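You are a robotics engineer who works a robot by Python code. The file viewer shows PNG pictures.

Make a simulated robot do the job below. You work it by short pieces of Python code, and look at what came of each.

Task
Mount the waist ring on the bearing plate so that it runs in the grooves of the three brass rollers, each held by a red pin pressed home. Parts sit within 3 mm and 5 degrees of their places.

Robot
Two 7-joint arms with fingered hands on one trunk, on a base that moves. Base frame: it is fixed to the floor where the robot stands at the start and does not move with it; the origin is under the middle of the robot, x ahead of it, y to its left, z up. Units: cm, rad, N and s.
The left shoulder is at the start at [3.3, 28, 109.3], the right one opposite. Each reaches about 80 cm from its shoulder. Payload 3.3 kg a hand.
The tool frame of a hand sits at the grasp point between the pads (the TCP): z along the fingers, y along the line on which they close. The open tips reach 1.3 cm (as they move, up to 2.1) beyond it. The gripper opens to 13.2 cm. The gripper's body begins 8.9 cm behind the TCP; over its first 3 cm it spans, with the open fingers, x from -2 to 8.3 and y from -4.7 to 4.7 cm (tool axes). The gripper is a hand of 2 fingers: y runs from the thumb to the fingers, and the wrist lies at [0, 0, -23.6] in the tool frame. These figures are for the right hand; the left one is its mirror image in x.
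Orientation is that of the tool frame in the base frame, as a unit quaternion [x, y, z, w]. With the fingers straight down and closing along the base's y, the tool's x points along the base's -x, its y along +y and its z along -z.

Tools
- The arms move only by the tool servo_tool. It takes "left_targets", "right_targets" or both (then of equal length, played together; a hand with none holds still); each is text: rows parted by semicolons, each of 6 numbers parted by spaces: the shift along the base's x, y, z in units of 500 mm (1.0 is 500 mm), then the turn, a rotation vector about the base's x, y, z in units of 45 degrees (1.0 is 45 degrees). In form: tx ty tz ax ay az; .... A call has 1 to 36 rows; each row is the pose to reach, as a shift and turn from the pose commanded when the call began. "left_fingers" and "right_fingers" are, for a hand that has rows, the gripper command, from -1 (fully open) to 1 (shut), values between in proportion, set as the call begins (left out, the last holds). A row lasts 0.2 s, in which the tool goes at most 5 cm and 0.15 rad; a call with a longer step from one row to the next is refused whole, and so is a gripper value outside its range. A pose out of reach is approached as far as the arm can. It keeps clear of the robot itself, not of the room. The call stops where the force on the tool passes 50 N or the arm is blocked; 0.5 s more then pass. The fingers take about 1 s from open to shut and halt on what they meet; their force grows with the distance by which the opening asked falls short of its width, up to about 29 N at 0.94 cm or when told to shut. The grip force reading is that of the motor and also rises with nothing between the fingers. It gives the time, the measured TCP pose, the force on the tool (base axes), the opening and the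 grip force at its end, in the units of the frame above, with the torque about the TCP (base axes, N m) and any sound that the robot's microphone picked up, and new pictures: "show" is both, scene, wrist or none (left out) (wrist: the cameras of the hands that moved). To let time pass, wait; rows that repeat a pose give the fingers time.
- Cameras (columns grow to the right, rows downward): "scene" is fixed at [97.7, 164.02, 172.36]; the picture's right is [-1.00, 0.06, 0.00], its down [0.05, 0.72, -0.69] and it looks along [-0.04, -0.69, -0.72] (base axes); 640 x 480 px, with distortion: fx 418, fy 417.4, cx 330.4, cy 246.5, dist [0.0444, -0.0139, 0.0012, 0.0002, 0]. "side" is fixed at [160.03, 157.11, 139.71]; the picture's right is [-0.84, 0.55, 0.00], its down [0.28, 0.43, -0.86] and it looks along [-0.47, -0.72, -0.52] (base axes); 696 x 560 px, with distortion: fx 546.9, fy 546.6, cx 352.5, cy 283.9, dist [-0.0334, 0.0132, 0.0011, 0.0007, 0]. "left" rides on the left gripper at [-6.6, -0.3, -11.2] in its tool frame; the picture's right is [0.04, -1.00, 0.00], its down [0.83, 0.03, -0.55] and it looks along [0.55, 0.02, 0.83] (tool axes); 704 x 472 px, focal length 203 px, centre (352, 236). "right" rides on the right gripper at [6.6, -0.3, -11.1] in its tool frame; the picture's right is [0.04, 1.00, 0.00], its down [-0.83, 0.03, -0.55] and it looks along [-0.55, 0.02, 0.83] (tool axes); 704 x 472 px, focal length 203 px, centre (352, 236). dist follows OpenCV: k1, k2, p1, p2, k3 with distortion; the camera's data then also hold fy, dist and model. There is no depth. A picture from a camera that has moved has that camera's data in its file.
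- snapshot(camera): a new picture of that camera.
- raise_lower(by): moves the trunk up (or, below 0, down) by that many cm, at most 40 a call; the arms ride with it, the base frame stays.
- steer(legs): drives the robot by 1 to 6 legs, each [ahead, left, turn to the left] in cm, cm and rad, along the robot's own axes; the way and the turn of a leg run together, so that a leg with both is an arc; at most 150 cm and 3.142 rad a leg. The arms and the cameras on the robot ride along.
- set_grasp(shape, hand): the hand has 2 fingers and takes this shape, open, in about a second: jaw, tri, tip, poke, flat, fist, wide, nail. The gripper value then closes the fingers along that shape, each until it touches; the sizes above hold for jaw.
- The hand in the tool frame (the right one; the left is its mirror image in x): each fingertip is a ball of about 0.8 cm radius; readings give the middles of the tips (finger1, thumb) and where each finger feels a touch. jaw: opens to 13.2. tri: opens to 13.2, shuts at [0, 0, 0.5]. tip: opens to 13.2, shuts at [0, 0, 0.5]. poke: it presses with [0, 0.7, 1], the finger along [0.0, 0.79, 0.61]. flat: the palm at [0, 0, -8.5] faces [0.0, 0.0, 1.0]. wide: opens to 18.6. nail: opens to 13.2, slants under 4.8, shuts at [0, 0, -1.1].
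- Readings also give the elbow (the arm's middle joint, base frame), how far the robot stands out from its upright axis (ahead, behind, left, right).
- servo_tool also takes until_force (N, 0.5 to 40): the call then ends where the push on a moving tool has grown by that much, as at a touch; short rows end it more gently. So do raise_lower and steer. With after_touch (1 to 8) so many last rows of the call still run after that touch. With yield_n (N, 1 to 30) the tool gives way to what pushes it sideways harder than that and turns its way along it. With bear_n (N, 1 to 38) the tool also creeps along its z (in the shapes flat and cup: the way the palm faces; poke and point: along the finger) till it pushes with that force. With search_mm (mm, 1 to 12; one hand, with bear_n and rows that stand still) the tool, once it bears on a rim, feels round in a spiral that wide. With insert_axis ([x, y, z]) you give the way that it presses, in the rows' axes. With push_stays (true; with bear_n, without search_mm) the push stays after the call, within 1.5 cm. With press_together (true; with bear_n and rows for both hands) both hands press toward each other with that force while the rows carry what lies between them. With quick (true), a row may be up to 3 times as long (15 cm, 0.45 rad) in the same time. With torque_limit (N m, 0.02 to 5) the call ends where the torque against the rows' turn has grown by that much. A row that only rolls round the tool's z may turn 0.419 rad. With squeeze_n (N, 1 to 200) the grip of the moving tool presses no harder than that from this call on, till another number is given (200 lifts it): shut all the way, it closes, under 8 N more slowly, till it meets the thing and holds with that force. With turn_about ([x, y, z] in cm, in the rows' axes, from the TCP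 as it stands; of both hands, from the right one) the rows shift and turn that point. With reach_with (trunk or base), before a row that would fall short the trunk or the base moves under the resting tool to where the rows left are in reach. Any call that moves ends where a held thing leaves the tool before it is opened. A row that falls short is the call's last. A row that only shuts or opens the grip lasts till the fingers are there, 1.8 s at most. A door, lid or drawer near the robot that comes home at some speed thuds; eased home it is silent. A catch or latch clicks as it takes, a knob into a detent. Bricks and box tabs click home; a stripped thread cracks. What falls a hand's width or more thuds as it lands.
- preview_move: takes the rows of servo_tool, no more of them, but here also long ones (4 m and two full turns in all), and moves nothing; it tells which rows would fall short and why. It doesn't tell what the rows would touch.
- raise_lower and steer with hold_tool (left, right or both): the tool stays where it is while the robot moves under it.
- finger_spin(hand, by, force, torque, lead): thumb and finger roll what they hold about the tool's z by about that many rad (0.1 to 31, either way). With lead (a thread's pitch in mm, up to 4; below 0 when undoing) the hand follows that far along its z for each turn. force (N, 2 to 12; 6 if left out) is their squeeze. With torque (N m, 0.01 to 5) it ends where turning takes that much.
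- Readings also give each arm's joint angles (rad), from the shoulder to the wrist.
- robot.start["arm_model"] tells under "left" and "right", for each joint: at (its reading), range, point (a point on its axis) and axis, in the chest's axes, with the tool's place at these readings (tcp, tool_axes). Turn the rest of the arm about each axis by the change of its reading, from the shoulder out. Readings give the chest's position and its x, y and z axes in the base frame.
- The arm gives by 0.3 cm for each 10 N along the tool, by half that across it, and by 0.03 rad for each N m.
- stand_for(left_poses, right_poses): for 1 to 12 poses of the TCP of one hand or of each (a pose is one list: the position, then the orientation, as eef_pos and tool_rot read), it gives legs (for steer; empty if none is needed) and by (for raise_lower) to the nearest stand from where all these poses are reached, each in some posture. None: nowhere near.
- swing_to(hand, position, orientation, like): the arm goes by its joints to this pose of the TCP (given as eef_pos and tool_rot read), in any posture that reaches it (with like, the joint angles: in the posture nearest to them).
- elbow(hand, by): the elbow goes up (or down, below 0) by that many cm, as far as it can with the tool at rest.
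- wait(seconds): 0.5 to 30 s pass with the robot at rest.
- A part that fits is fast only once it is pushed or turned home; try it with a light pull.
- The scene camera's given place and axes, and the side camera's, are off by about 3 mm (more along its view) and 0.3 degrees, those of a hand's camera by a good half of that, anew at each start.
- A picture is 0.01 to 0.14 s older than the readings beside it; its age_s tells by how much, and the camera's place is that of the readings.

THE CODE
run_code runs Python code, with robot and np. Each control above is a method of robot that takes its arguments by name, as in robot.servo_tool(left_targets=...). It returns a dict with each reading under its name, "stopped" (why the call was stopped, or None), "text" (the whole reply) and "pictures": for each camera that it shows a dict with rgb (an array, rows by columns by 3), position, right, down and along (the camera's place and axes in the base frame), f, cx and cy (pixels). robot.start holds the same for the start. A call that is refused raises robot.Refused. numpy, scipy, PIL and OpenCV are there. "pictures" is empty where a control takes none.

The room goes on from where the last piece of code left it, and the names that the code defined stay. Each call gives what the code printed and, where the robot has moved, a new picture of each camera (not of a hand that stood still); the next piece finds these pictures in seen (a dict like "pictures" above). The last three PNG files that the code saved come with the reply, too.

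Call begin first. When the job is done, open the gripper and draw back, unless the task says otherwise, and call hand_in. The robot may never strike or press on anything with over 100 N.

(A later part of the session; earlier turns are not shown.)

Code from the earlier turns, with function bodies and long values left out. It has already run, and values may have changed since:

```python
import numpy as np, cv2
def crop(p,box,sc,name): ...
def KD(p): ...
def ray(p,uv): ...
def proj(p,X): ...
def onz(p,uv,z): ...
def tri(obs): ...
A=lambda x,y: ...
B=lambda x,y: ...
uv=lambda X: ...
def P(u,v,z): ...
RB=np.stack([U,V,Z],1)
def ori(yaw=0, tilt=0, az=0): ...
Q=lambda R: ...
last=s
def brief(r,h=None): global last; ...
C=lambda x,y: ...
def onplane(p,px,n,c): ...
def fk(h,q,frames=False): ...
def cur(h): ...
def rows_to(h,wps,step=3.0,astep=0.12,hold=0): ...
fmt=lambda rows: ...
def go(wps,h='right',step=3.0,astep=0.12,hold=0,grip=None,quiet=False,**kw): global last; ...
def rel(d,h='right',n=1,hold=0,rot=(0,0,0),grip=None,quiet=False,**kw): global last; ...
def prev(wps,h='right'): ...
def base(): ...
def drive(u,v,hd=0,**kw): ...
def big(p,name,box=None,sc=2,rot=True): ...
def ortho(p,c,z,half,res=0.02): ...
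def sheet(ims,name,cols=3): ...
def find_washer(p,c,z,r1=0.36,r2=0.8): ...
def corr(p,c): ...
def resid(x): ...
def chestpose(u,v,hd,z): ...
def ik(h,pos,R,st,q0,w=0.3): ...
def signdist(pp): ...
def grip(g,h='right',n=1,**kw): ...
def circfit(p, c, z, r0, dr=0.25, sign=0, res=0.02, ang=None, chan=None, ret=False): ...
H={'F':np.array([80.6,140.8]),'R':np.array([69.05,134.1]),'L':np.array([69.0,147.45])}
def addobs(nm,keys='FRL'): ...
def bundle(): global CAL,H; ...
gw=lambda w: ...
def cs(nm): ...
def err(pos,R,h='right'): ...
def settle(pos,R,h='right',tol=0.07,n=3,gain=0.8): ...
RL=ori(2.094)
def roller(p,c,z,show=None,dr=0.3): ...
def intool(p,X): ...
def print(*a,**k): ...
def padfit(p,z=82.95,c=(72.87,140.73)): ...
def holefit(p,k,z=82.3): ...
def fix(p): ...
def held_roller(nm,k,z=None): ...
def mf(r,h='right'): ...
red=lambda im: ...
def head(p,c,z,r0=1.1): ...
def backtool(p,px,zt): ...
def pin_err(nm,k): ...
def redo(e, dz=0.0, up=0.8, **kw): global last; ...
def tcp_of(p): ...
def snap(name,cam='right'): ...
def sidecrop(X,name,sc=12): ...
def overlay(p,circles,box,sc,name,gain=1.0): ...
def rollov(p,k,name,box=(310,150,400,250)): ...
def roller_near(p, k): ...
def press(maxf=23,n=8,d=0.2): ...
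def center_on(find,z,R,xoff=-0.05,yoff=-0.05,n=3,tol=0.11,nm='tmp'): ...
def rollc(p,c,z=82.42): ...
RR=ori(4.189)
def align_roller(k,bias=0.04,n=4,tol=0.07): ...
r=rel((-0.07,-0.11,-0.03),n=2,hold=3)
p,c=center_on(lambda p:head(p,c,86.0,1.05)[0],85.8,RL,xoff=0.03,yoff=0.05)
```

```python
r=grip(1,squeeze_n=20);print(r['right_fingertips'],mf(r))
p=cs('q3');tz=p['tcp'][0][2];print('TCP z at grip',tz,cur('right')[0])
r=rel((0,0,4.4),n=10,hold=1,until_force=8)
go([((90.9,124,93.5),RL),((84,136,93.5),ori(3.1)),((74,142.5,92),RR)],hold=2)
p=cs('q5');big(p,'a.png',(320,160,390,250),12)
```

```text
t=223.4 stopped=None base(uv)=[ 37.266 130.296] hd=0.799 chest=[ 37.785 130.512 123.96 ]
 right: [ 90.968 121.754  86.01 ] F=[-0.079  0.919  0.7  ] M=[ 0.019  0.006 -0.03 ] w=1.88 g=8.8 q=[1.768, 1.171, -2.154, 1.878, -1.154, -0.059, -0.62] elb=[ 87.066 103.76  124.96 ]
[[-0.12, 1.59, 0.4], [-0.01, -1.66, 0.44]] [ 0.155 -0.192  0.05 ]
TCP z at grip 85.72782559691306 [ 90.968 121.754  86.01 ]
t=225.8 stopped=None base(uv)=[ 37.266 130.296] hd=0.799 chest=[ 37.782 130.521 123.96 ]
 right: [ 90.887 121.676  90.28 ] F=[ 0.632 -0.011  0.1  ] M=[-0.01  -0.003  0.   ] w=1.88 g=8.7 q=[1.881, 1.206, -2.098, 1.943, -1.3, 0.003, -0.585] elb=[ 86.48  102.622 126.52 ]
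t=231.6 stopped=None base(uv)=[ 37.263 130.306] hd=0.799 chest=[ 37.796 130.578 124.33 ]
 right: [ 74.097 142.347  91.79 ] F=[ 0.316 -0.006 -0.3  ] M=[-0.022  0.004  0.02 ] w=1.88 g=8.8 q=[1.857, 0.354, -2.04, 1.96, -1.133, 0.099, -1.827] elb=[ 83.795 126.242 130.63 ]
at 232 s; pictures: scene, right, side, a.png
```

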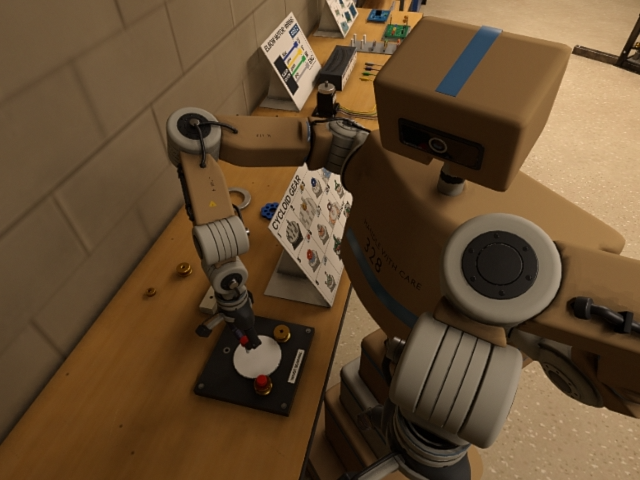

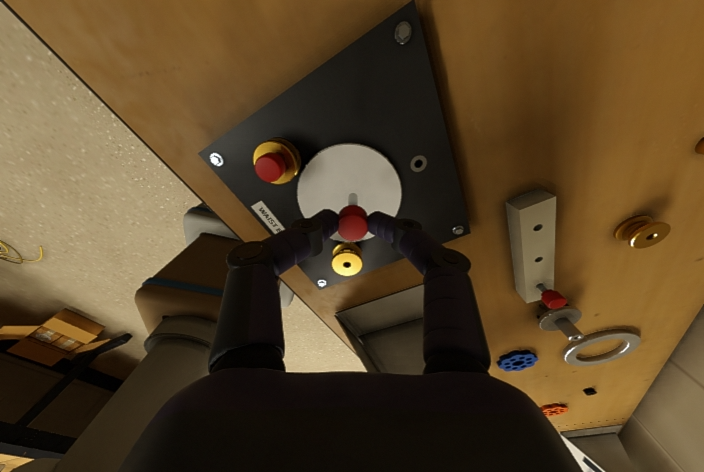

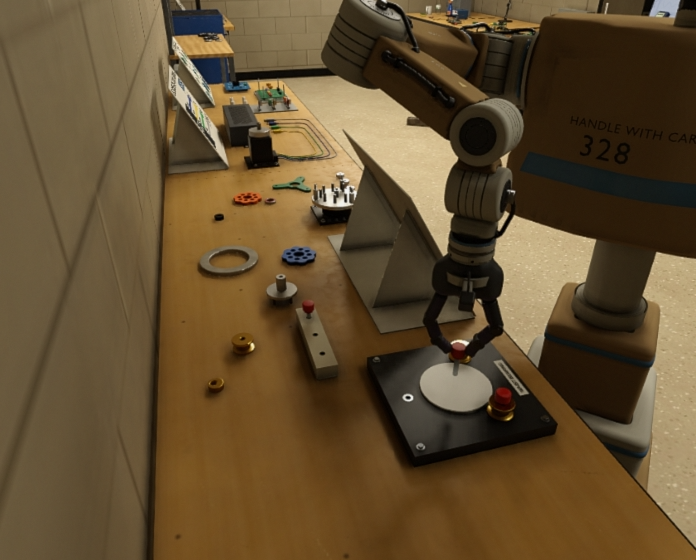

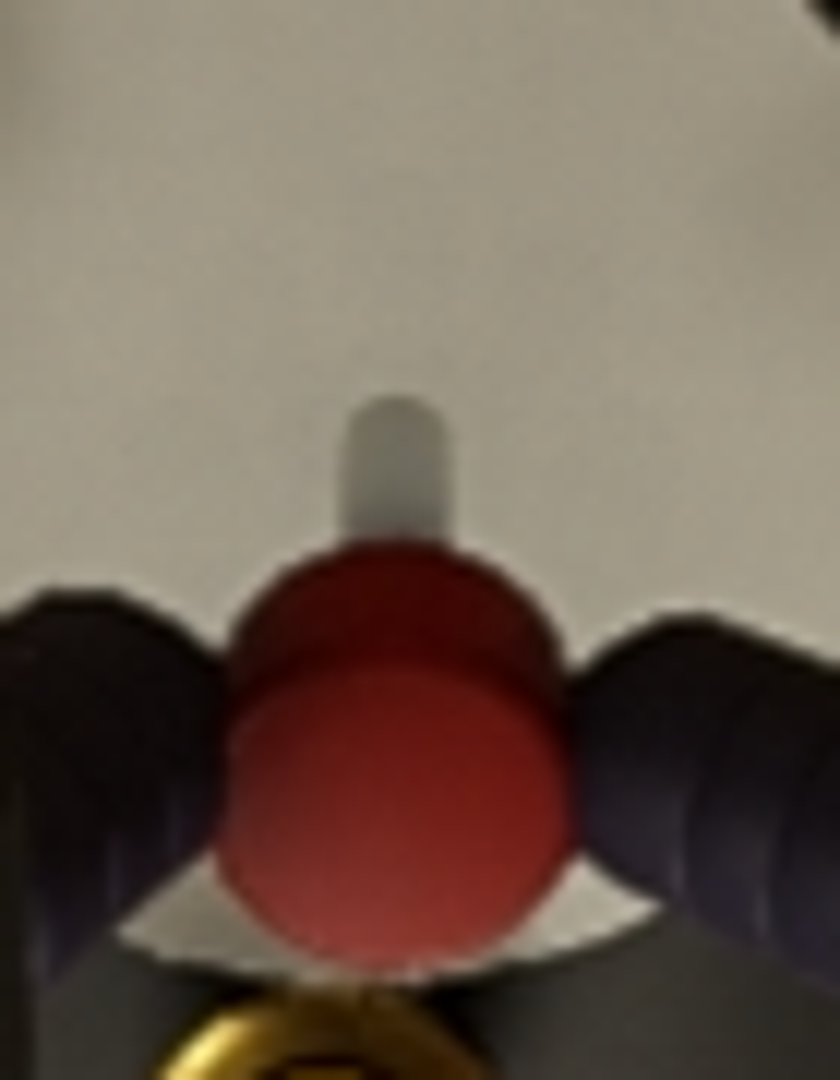

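```python
toff=backtool(p,(320+397/12-.5,160+448/12-.5),5.3);print(toff)
t,_=p['tcp'];hc=head(p,t[:2],t[2]+0.2,1.05);print(intool(p,np.r_[hc[0],t[2]+0.2]),hc[1:])
def pin_err(nm,k,w=0.75):
    p=fix(cs(nm));t,R=p['tcp'];X=t+(RB.T@R)@toff
    d=H[k]-uv(p['position'])[:2];az=np.degrees(np.arctan2(d[1],d[0]))
    ang=az+np.r_[np.arange(-110,-25,3.),np.arange(25,110,3.)]
    a=circfit(p,H[k],84.5,1.85,0.25,ang=ang)
    print(nm,'fix',p['d'],'tip',X,'roller-hole',a[0]-H[k],round(a[1],3),round(a[2],2),'tip-roller',X[:2]-a[0],'tip-hole',X[:2]-H[k])
    return p,X[:2]-(w*a[0]+(1-w)*H[k])
tg=np.r_[H['R'],85.0]-(RB.T@RR)@toff;print(tg)
go([((tg[0],tg[1],91.8),RR),(tg,RR)],step=1.5,hold=3,until_force=3)
for i in range(4):
    p,e=pin_err('q7','R')
    if np.linalg.norm(e)<0.07 or i==3:break
    redo(-0.7*e,up=0.5)
rollov(p,'R','a.png');sidecrop((*H['R'],85.5),'c.png')
```

```text
[-0.19   0.058  5.3  ]
[-0.028  0.002 -0.2  ] (1.0103530323371261, 0.953125)
[ 69.012 134.115  90.3  ]
t=236.8 stopped=None base(uv)=[ 37.266 130.296] hd=0.799 chest=[ 37.78  130.594 124.41 ]
 right: [ 69.083 134.181  90.67 ] F=[ 0.728  0.019 -0.8  ] M=[ 0.016  0.016 -0.01 ] w=1.88 g=9.2 q=[1.827, 0.412, -2.054, 2.381, -1.143, -0.113, -1.504] elb=[ 84.585 125.159 129.76 ]
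q7 fix [0.068 0.013 0.076] tip [ 69.03  134.001  85.25 ] roller-hole [0.068 0.134] 1.838 0.91 tip-roller [-0.005 -0.055] tip-hole [0.063 0.079]
at 237 s; pictures: scene, right, side, a.png, c.png
```

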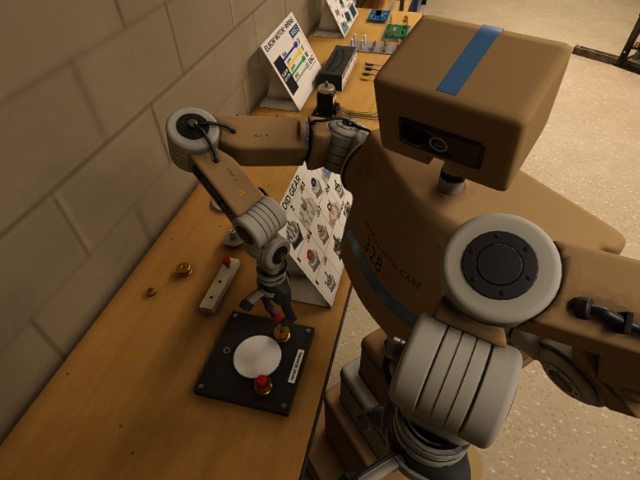

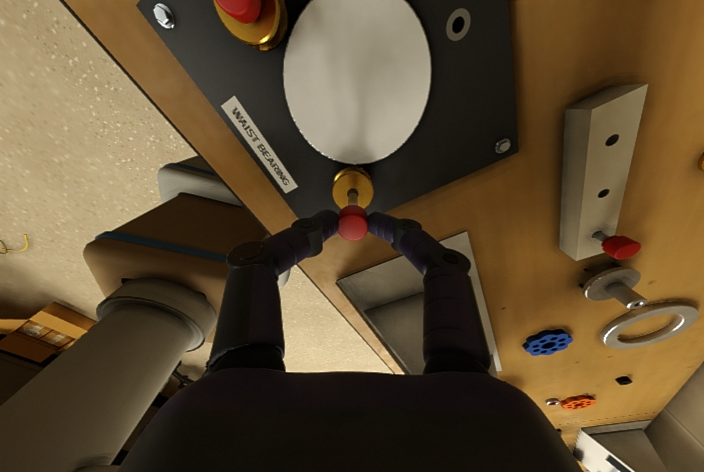

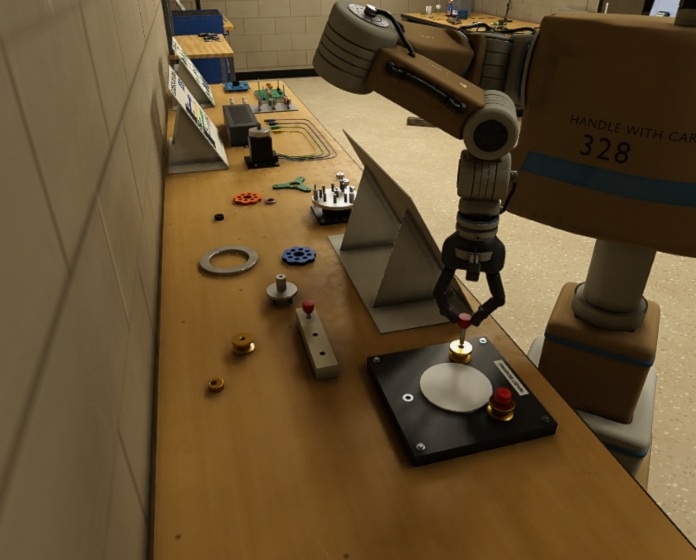

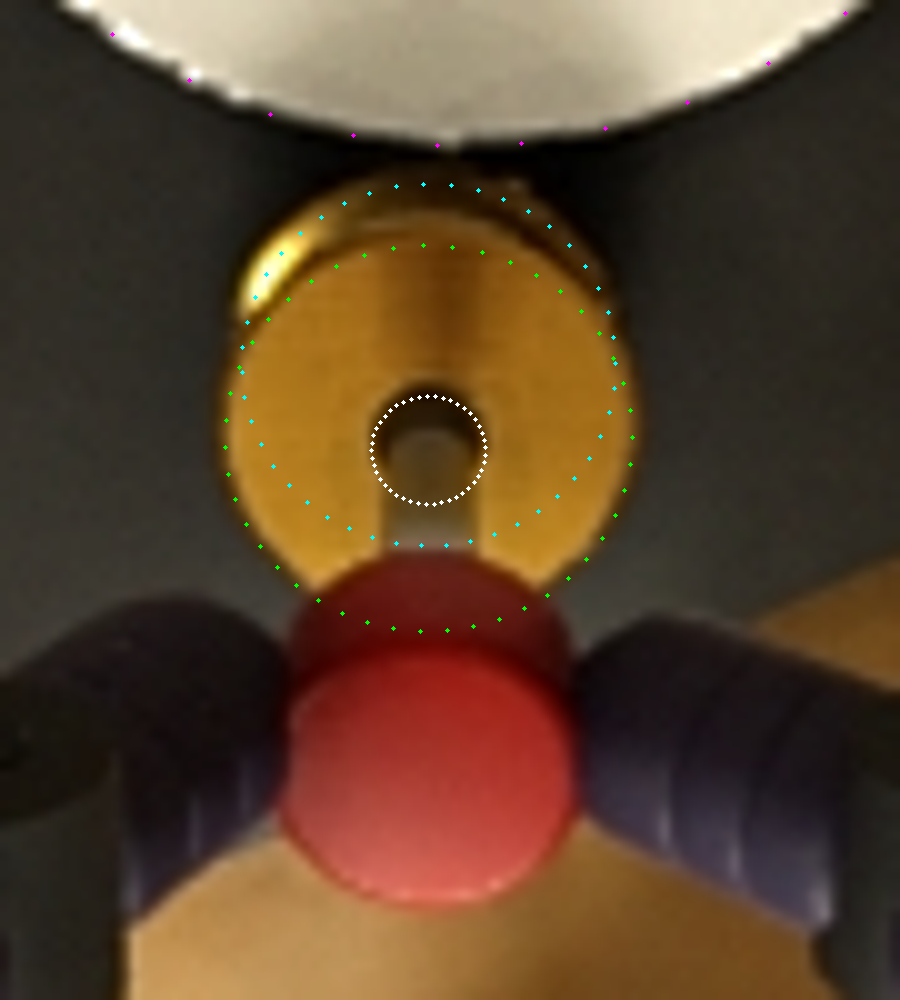

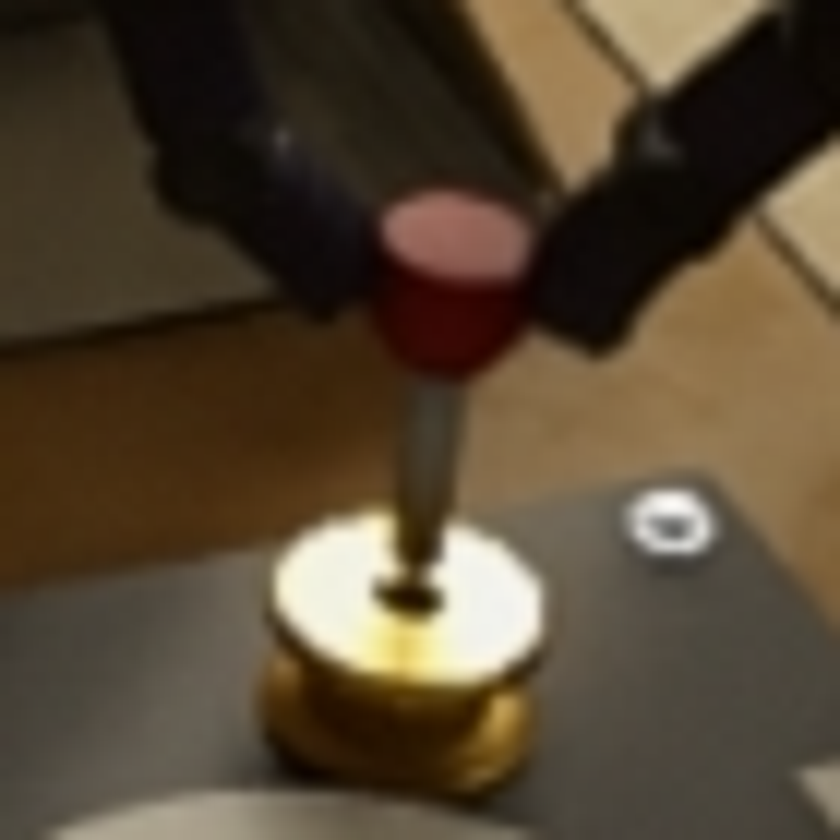

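```python
r=rel((0.0,0.02,-2.45),n=12,hold=2,until_force=4);print(mf(r))
p,e=pin_err('q8','R');print(np.round(roller_near(p,'R')[2:],3));rollov(p,'R','a.png');sidecrop((*H['R'],85.5),'c.png')
```

```text
t=239.7 stopped=stopped in row 12 (right hand): the force on the tool changed by as much as was asked; the commanded pose now lies on the row's line, as far along as the tool got base(uv)=[ 37.266 130.296] hd=0.799 chest=[ 37.803 130.59  124.41 ]
 right: [ 68.971 134.136  88.48 ] F=[ 0.973 -0.428 -2.4  ] M=[-0.013  0.007  0.02 ] w=1.82 g=15.0 q=[1.761, 0.4, -2.08, 2.337, -1.134, -0.178, -1.538] elb=[ 84.919 125.767 128.06 ]
None
q8 fix [-0.005 -0.097  0.103] tip [ 68.996 134.073  83.204] roller-hole [0.101 0.173] 1.804 0.52 tip-roller [-0.072 -0.021] tip-hole [0.029 0.152]
[ 1.95  -0.001  1.876]
at 240 s; pictures: scene, right, side, a.png, c.png
```

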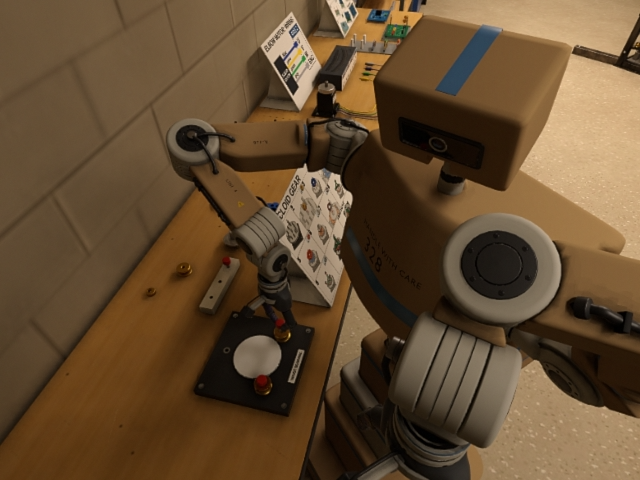

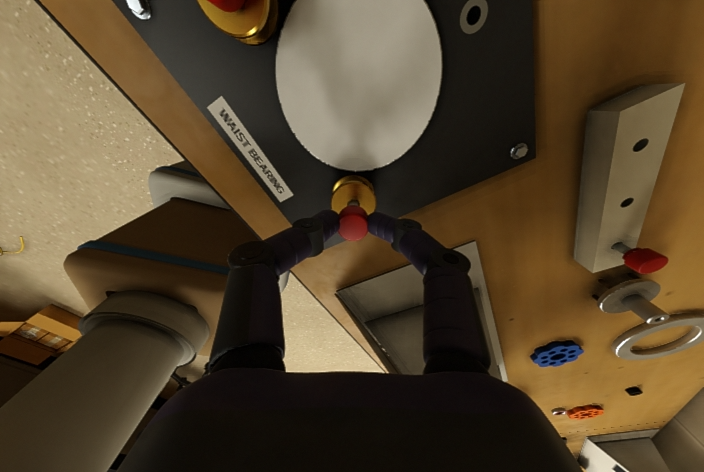

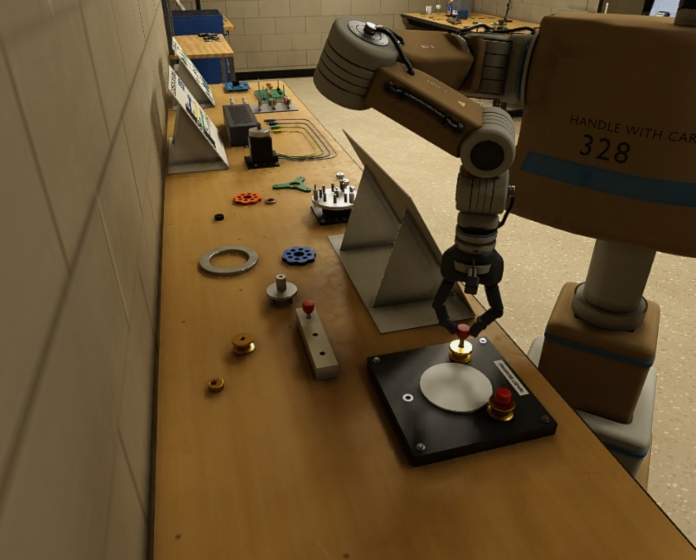

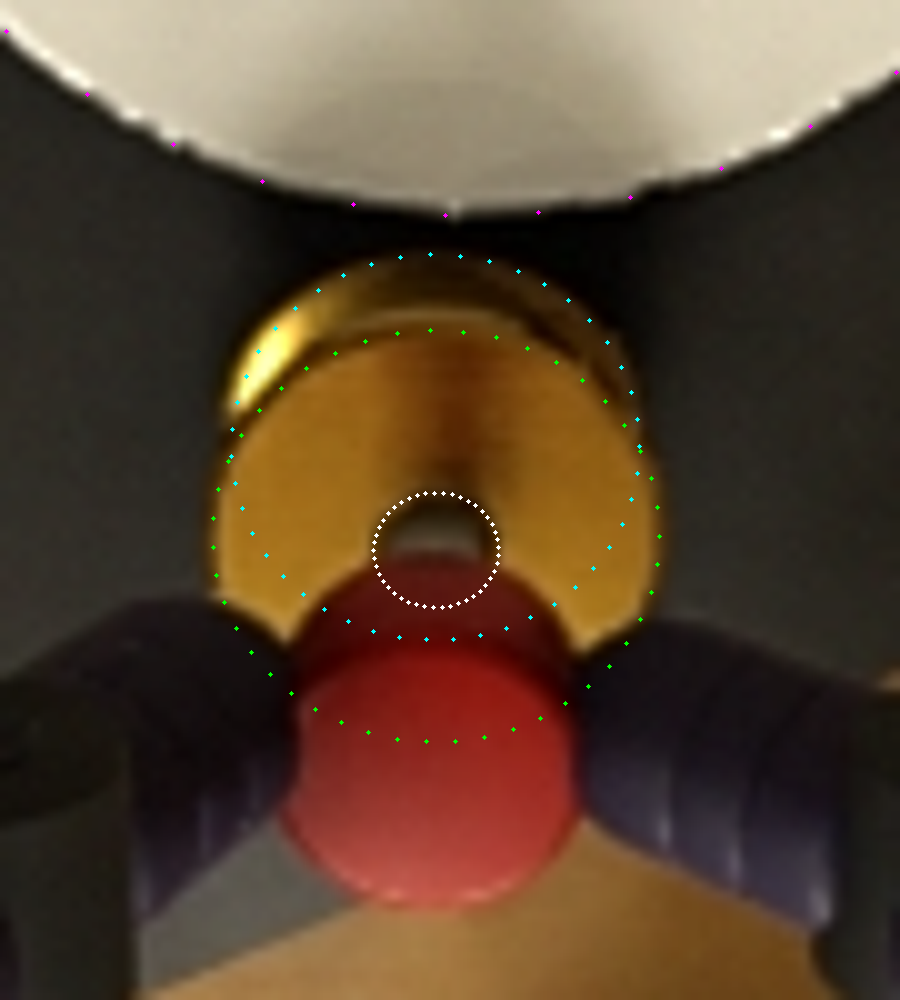

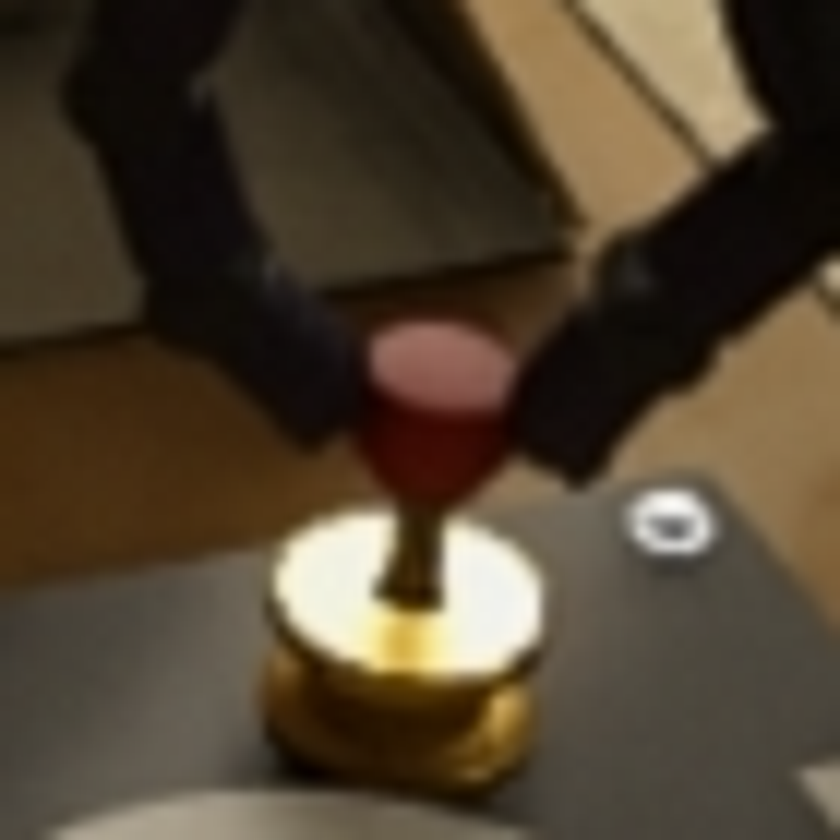

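```python
r=robot.wait(seconds=0.5);brief(r,'right');print(mf(r))
press(maxf=6,n=6,d=0.2)
p=fix(cs('q9'));print(p['tcp'][0],last['right_grasp_force']);rollov(p,'R','a.png');sidecrop((*H['R'],85.5),'c.png')
```

```text
t=240.2 stopped=None base(uv)=[ 37.266 130.296] hd=0.799 chest=[ 37.803 130.59  124.41 ]
 right: [ 68.981 134.139  88.47 ] F=[ 0.155 -0.161 -2.7  ] M=[-0.007 -0.013  0.01 ] w=1.77 g=20.0 q=[1.761, 0.401, -2.08, 2.337, -1.134, -0.178, -1.539] elb=[ 84.919 125.767 128.06 ]
[-0.075 -0.128 -2.68 ]
[ 68.996 134.29   88.39 ] [-0.355 -0.038  2.42 ] [[0.07, 1.63, 0.45], [-0.03, -1.61, 0.38]] 1.79
[ 69.007 134.189  88.26 ] [0.164 0.177 2.88 ] [[0.05, 1.56, 0.44], [-0.03, -1.62, 0.38]] 1.85
[ 68.951 134.234  88.07 ] [ 0.46  -0.097  3.1  ] [[0.05, 1.56, 0.44], [-0.03, -1.62, 0.38]] 1.85
[ 68.949 134.307  87.82 ] [ 0.418 -0.162  5.08 ] [[0.05, 1.56, 0.44], [-0.03, -1.62, 0.38]] 1.85
[ 69.098 134.364  87.79 ] [ 0.533 -0.797  6.96 ] [[0.05, 1.56, 0.44], [-0.03, -1.62, 0.38]] 1.86
[ 69.032 134.308  87.786] 20.0
at 246 s; pictures: scene, right, side, a.png, c.png
```

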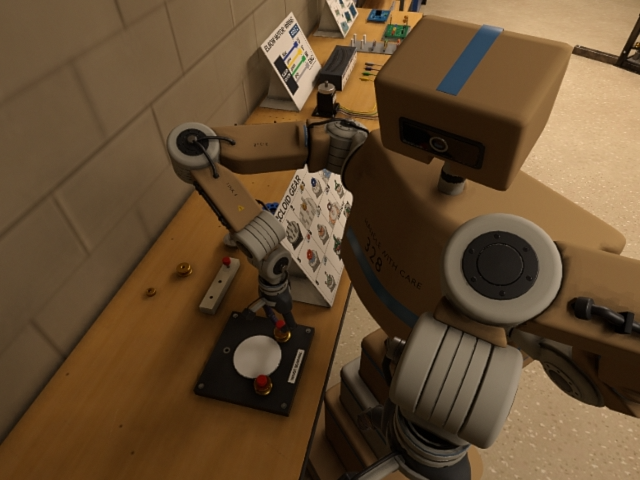

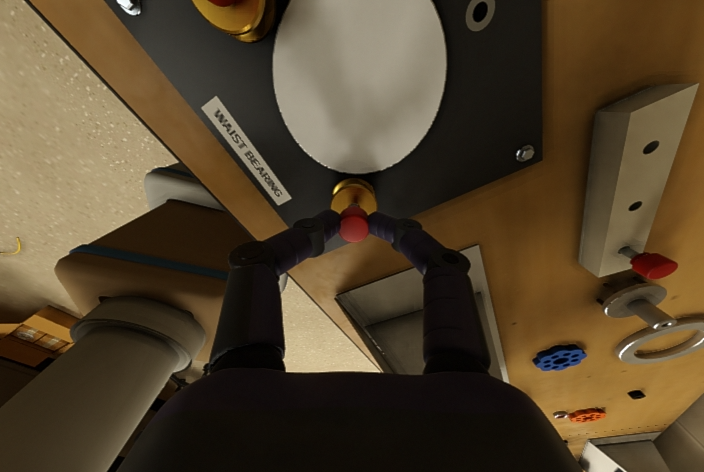

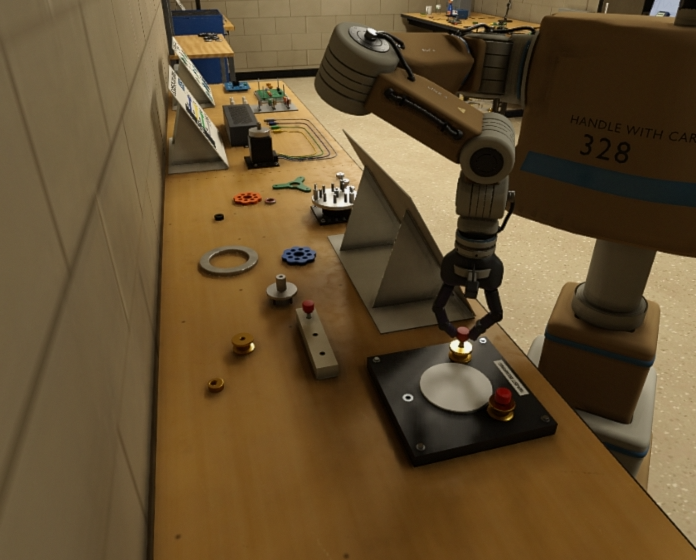

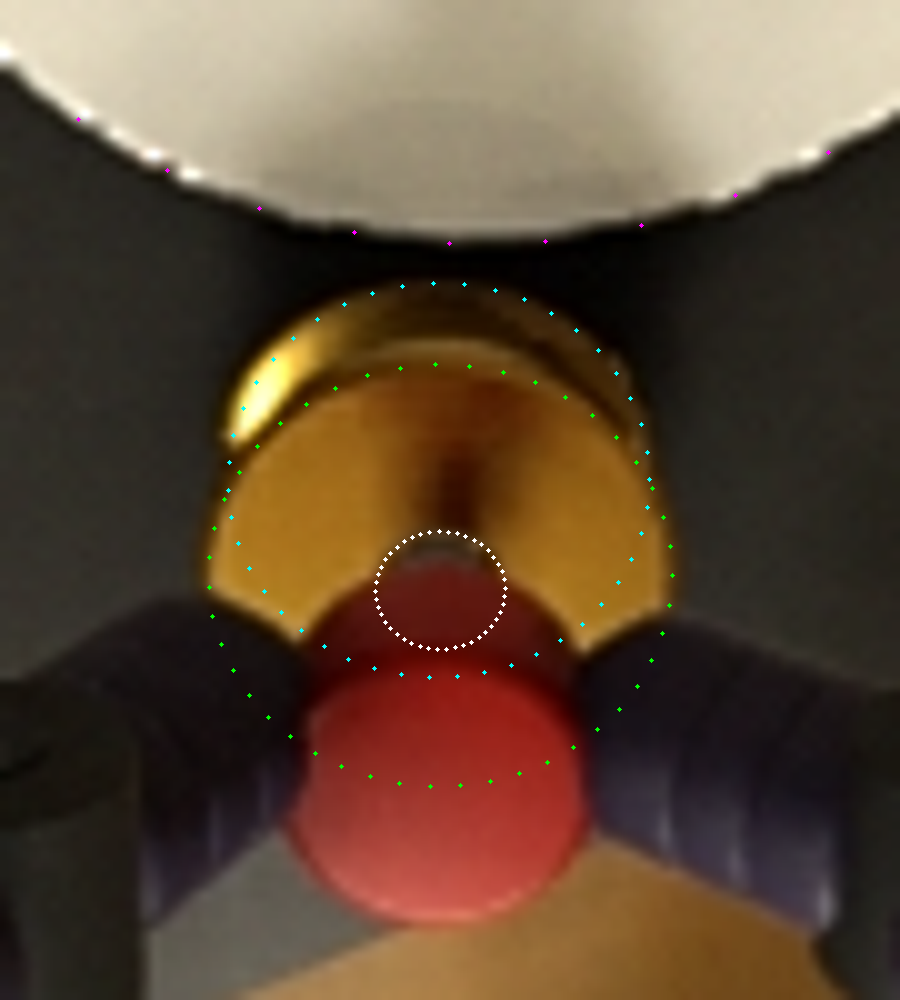

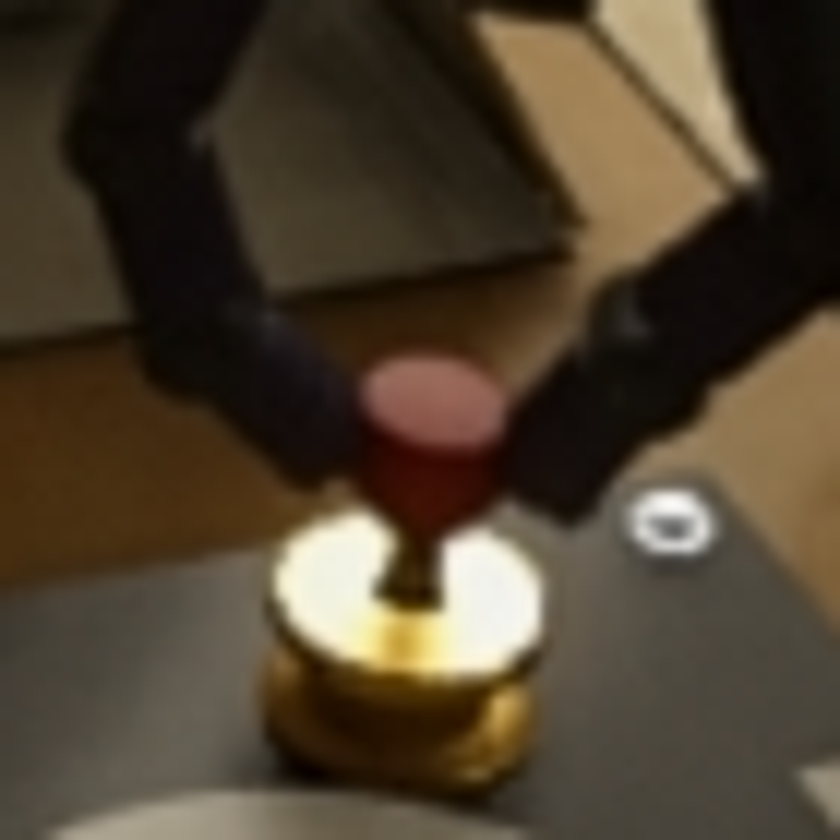

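```python
r=rel((-0.03,-0.22,-0.1),n=3,hold=3,squeeze_n=24);print(mf(r))
press(maxf=16,n=4,d=0.2)
p=fix(cs('q10'));print(p['tcp'][0],last['right_grasp_force']);rollov(p,'R','a.png');sidecrop((*H['R'],85.5),'c.png')
```

```text
t=247.5 stopped=None base(uv)=[ 37.263 130.306] hd=0.799 chest=[ 37.727 130.598 124.42 ]
 right: [ 68.871 134.188  87.7  ] F=[0.393 0.752 9.9  ] M=[-0.022  0.035 -0.02 ] w=1.82 g=24.0 q=[1.735, 0.401, -2.093, 2.325, -1.131, -0.206, -1.555] elb=[ 84.883 125.179 127.14 ]
[0.007 0.778 9.25 ]
[ 68.904 134.115  87.58 ] [ 0.248  0.413 10.75 ] [[0.05, 1.56, 0.44], [-0.03, -1.62, 0.38]] 1.82
[ 69.029 134.185  87.36 ] [0.304 0.368 9.81 ] [[0.05, 1.56, 0.44], [-0.03, -1.62, 0.38]] 1.82
[ 68.981 134.17   87.27 ] [0.508 1.354 9.69 ] [[0.05, 1.56, 0.44], [-0.03, -1.62, 0.38]] 1.82
[ 69.058 134.058  87.07 ] [-0.215  1.452  9.86 ] [[0.05, 1.56, 0.44], [-0.03, -1.62, 0.38]] 1.82
[ 69.047 134.109  87.112] 23.9
at 252 s; pictures: scene, right, side, a.png, c.png
```

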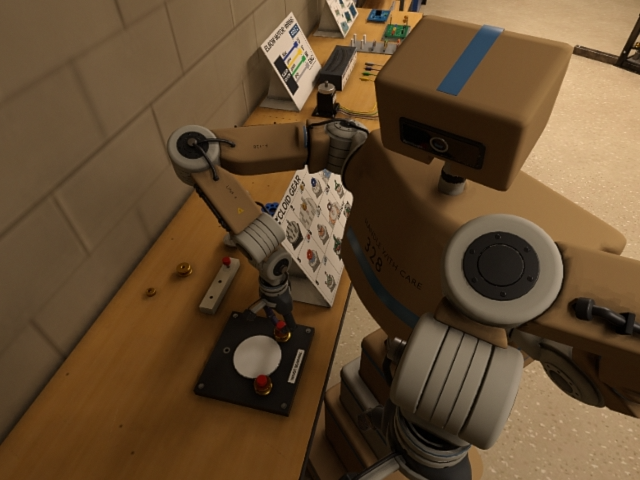

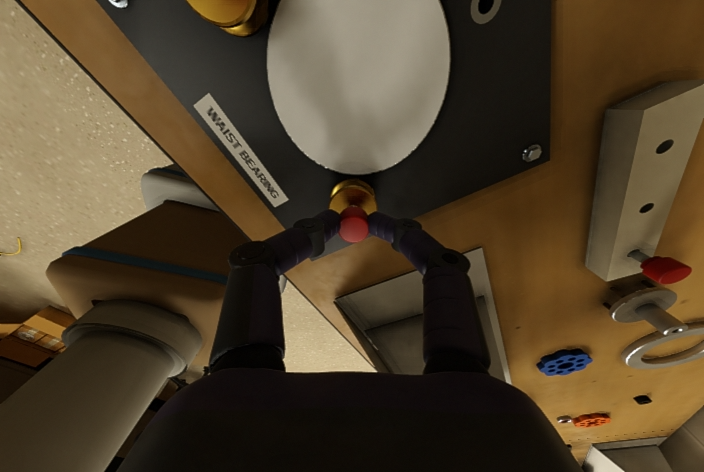

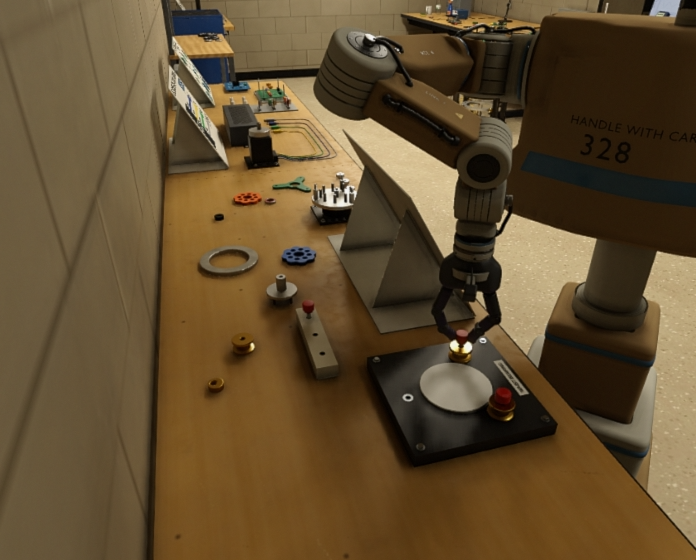

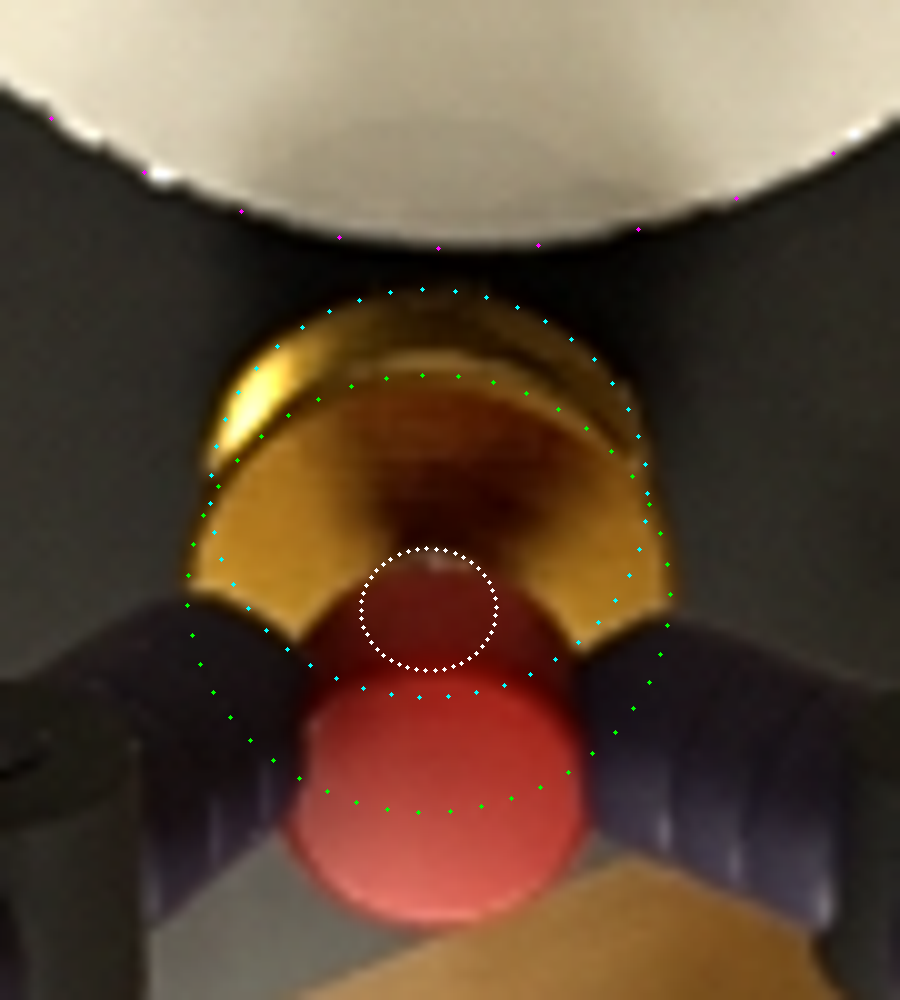

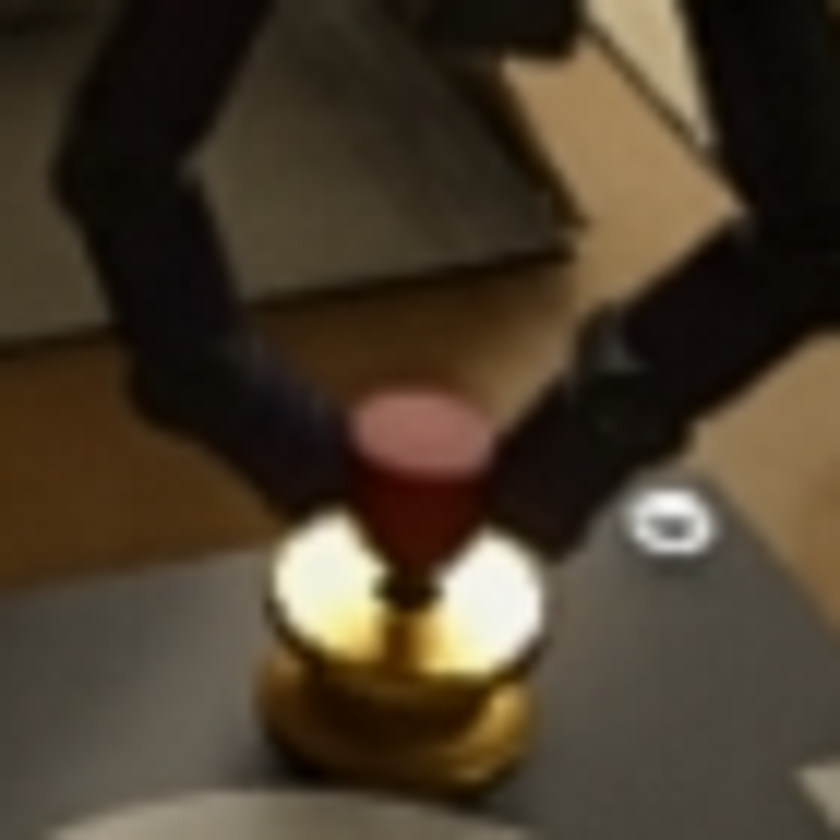

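```python
press(maxf=21,n=10,d=0.2)
p=fix(cs('q11'));print(p['tcp'][0],last['right_grasp_force']);rollov(p,'R','a.png');sidecrop((*H['R'],85.5),'c.png')
```

```text
[ 68.994 134.164  86.78 ] [0.485 1.295 9.83 ] [[0.05, 1.56, 0.44], [-0.03, -1.62, 0.38]] 1.82
[ 68.894 134.279  86.56 ] [0.34  0.453 9.73 ] [[0.05, 1.56, 0.44], [-0.03, -1.62, 0.38]] 1.82
  >> ['heard: snap']
[ 68.979 134.211  86.35 ] [0.864 0.722 9.77 ] [[0.05, 1.56, 0.44], [-0.03, -1.62, 0.38]] 1.82
[ 69.048 134.191  86.38 ] [ 0.527  1.161 10.25 ] [[0.05, 1.56, 0.44], [-0.03, -1.62, 0.38]] 1.82
[ 69.045 134.232  86.16 ] [-0.897  0.62  14.31 ] [[0.05, 1.56, 0.44], [-0.03, -1.62, 0.38]] 1.82
[ 69.017 134.255  86.11 ] [ 1.084 -0.781 18.88 ] [[0.05, 1.56, 0.44], [0.03, -1.48, 0.28]] 1.87
[ 68.984 134.161  86.01 ] [ 0.902 -0.702 26.94 ] [[0.05, 1.56, 0.44], [0.03, -1.48, 0.28]] 1.89
[ 69.    134.212  86.101] 23.5
at 260 s; pictures: scene, right, side, a.png, c.png
```

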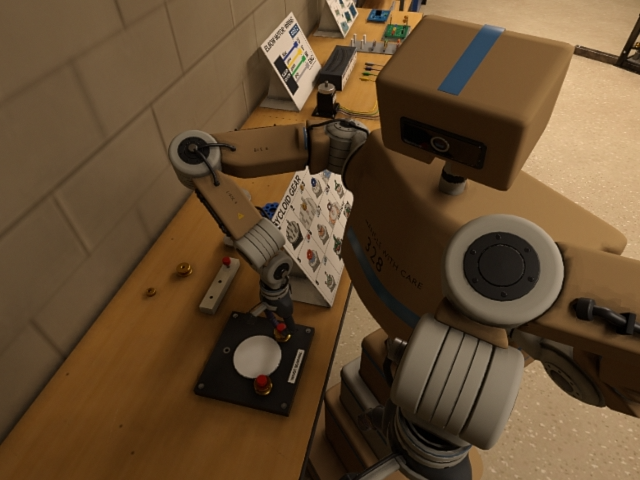

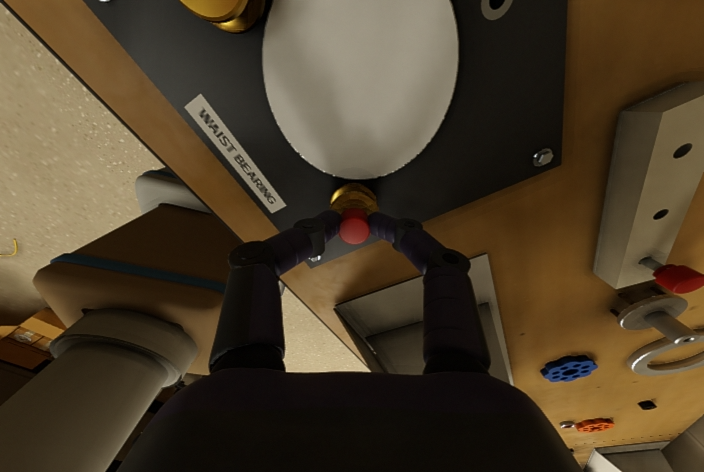

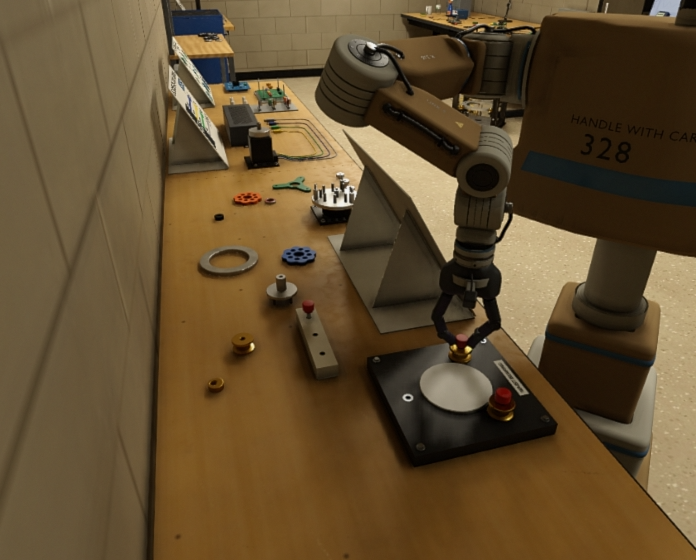

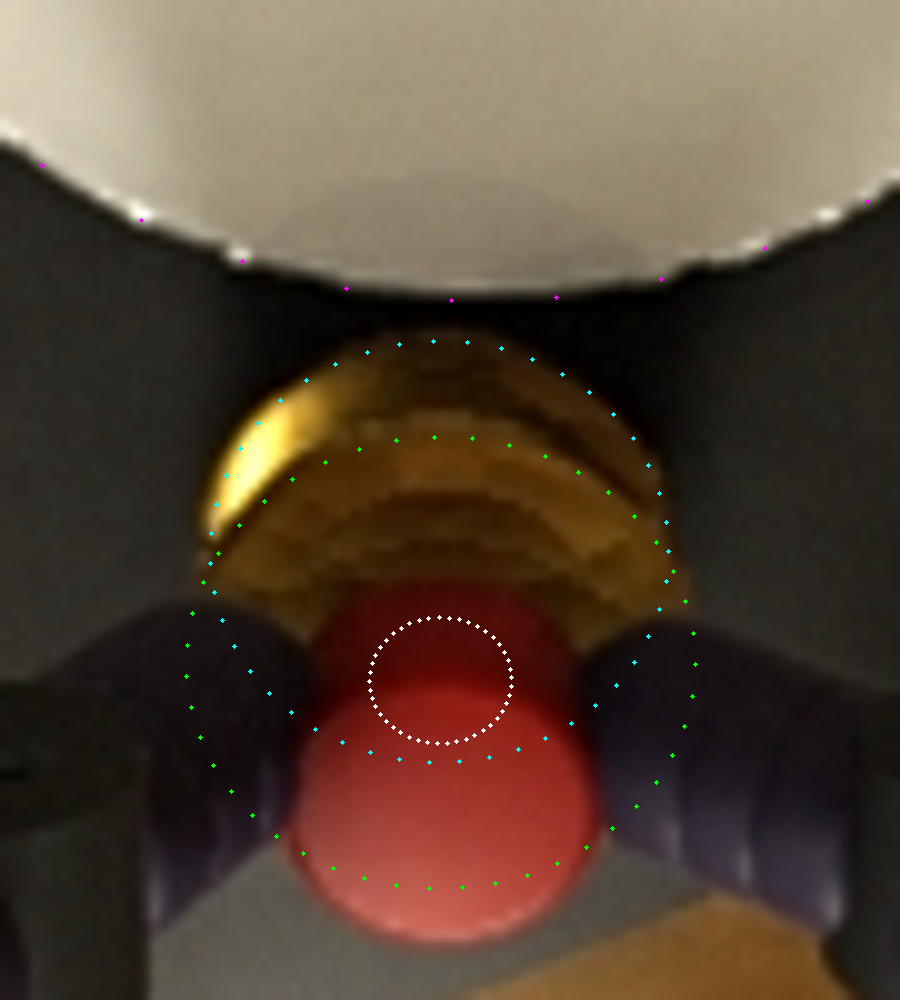

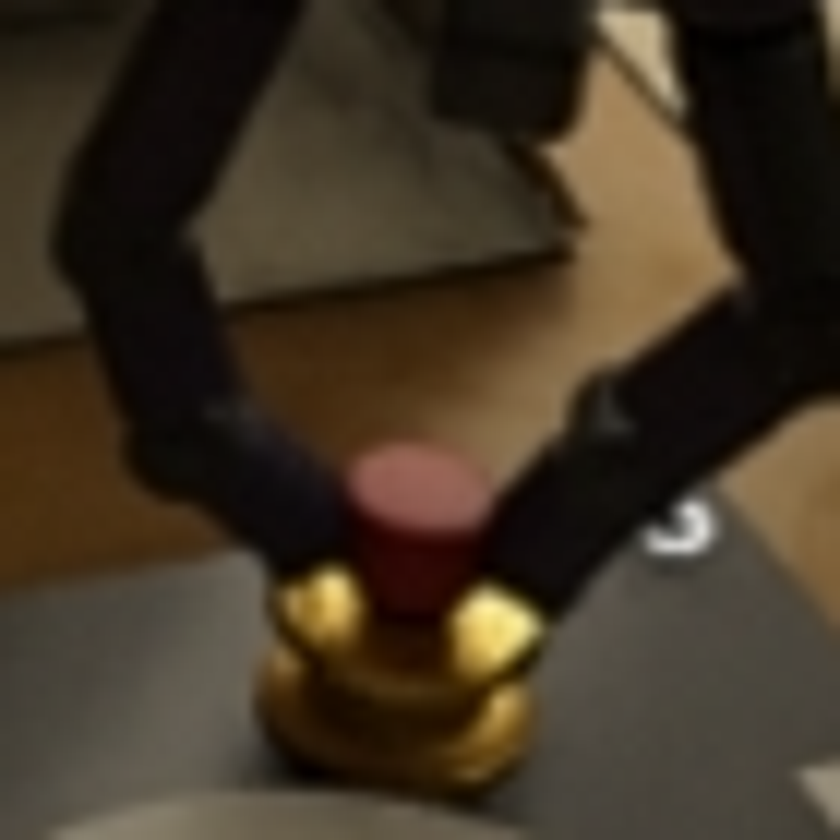

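```python
r=rel((0,0,0.8),n=3,hold=2);print(mf(r))
grip(gw(5.8));rel((0,0,4),n=4,hold=2,quiet=True)
p=fix(cs('q15'));rollov(p,'R','a.png');print([(z,head(p,H['R'],z,1.03)[0]-H['R']) for z in (86.2,86.4)])
RG=ori(1.05)
go([((74,139,93),RR),((88,138,94),ori(2.8)),((97,125,94),ori(1.6))],hold=1)
prev([((98,105,93),RG),((98.5,89.4,90),RG),((98.5,89.4,81.5),RG)])
```

```text
t=260.8 stopped=None base(uv)=[ 37.263 130.306] hd=0.799 chest=[ 37.704 130.538 124.5  ]
 right: [ 68.887 134.235  86.22 ] F=[1.884 1.01  8.4  ] M=[ 0.025 -0.013  0.02 ] w=1.85 g=23.6 q=[1.686, 0.4, -2.108, 2.29, -1.122, -0.248, -1.585] elb=[ 84.79  125.642 126.12 ]
[0.241 1.27  7.96 ]
t=262.9 stopped=None base(uv)=[ 37.266 130.296] hd=0.799 chest=[ 37.741 130.519 124.5  ]
 right: [ 68.858 134.195  86.27 ] F=[-0.022 -1.265  0.5  ] M=[ 0.032 -0.001  0.02 ] w=5.78 g=0.0 q=[1.688, 0.396, -2.107, 2.292, -1.124, -0.244, -1.581] elb=[ 84.598 125.551 125.95 ]
[(86.2, array([-0.063, -0.1  ])), (86.4, array([-0.019, -0.015]))]
t=270.2 stopped=None base(uv)=[ 37.266 130.296] hd=0.799 chest=[ 37.897 130.589 124.71 ]
 right: [ 97.051 125.078  93.77 ] F=[-0.12   0.382 -0.1  ] M=[ 0.016 -0.016  0.   ] w=5.79 g=0.1 q=[1.887, 1.04, -2.049, 1.574, -1.354, 0.152, -0.286] elb=[ 87.298 107.396 128.59 ]
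right hand would fall short: row 5, 6, 7, 8, 9, 10 (row 5: joint 3, 5 at its end (1 is at the shoulder); short by 3.1 cm and 0.087 rad; another posture of the arm reaches the last pose; with reach_with the robot looks for a place from which the rows are in reach)
right fingertips at the last pose, as now bent (base frame): [[118.3, 58.4, 81.1], [123.3, 53.0, 81.2]]
at 270 s; pictures: scene, right, side, a.png
```

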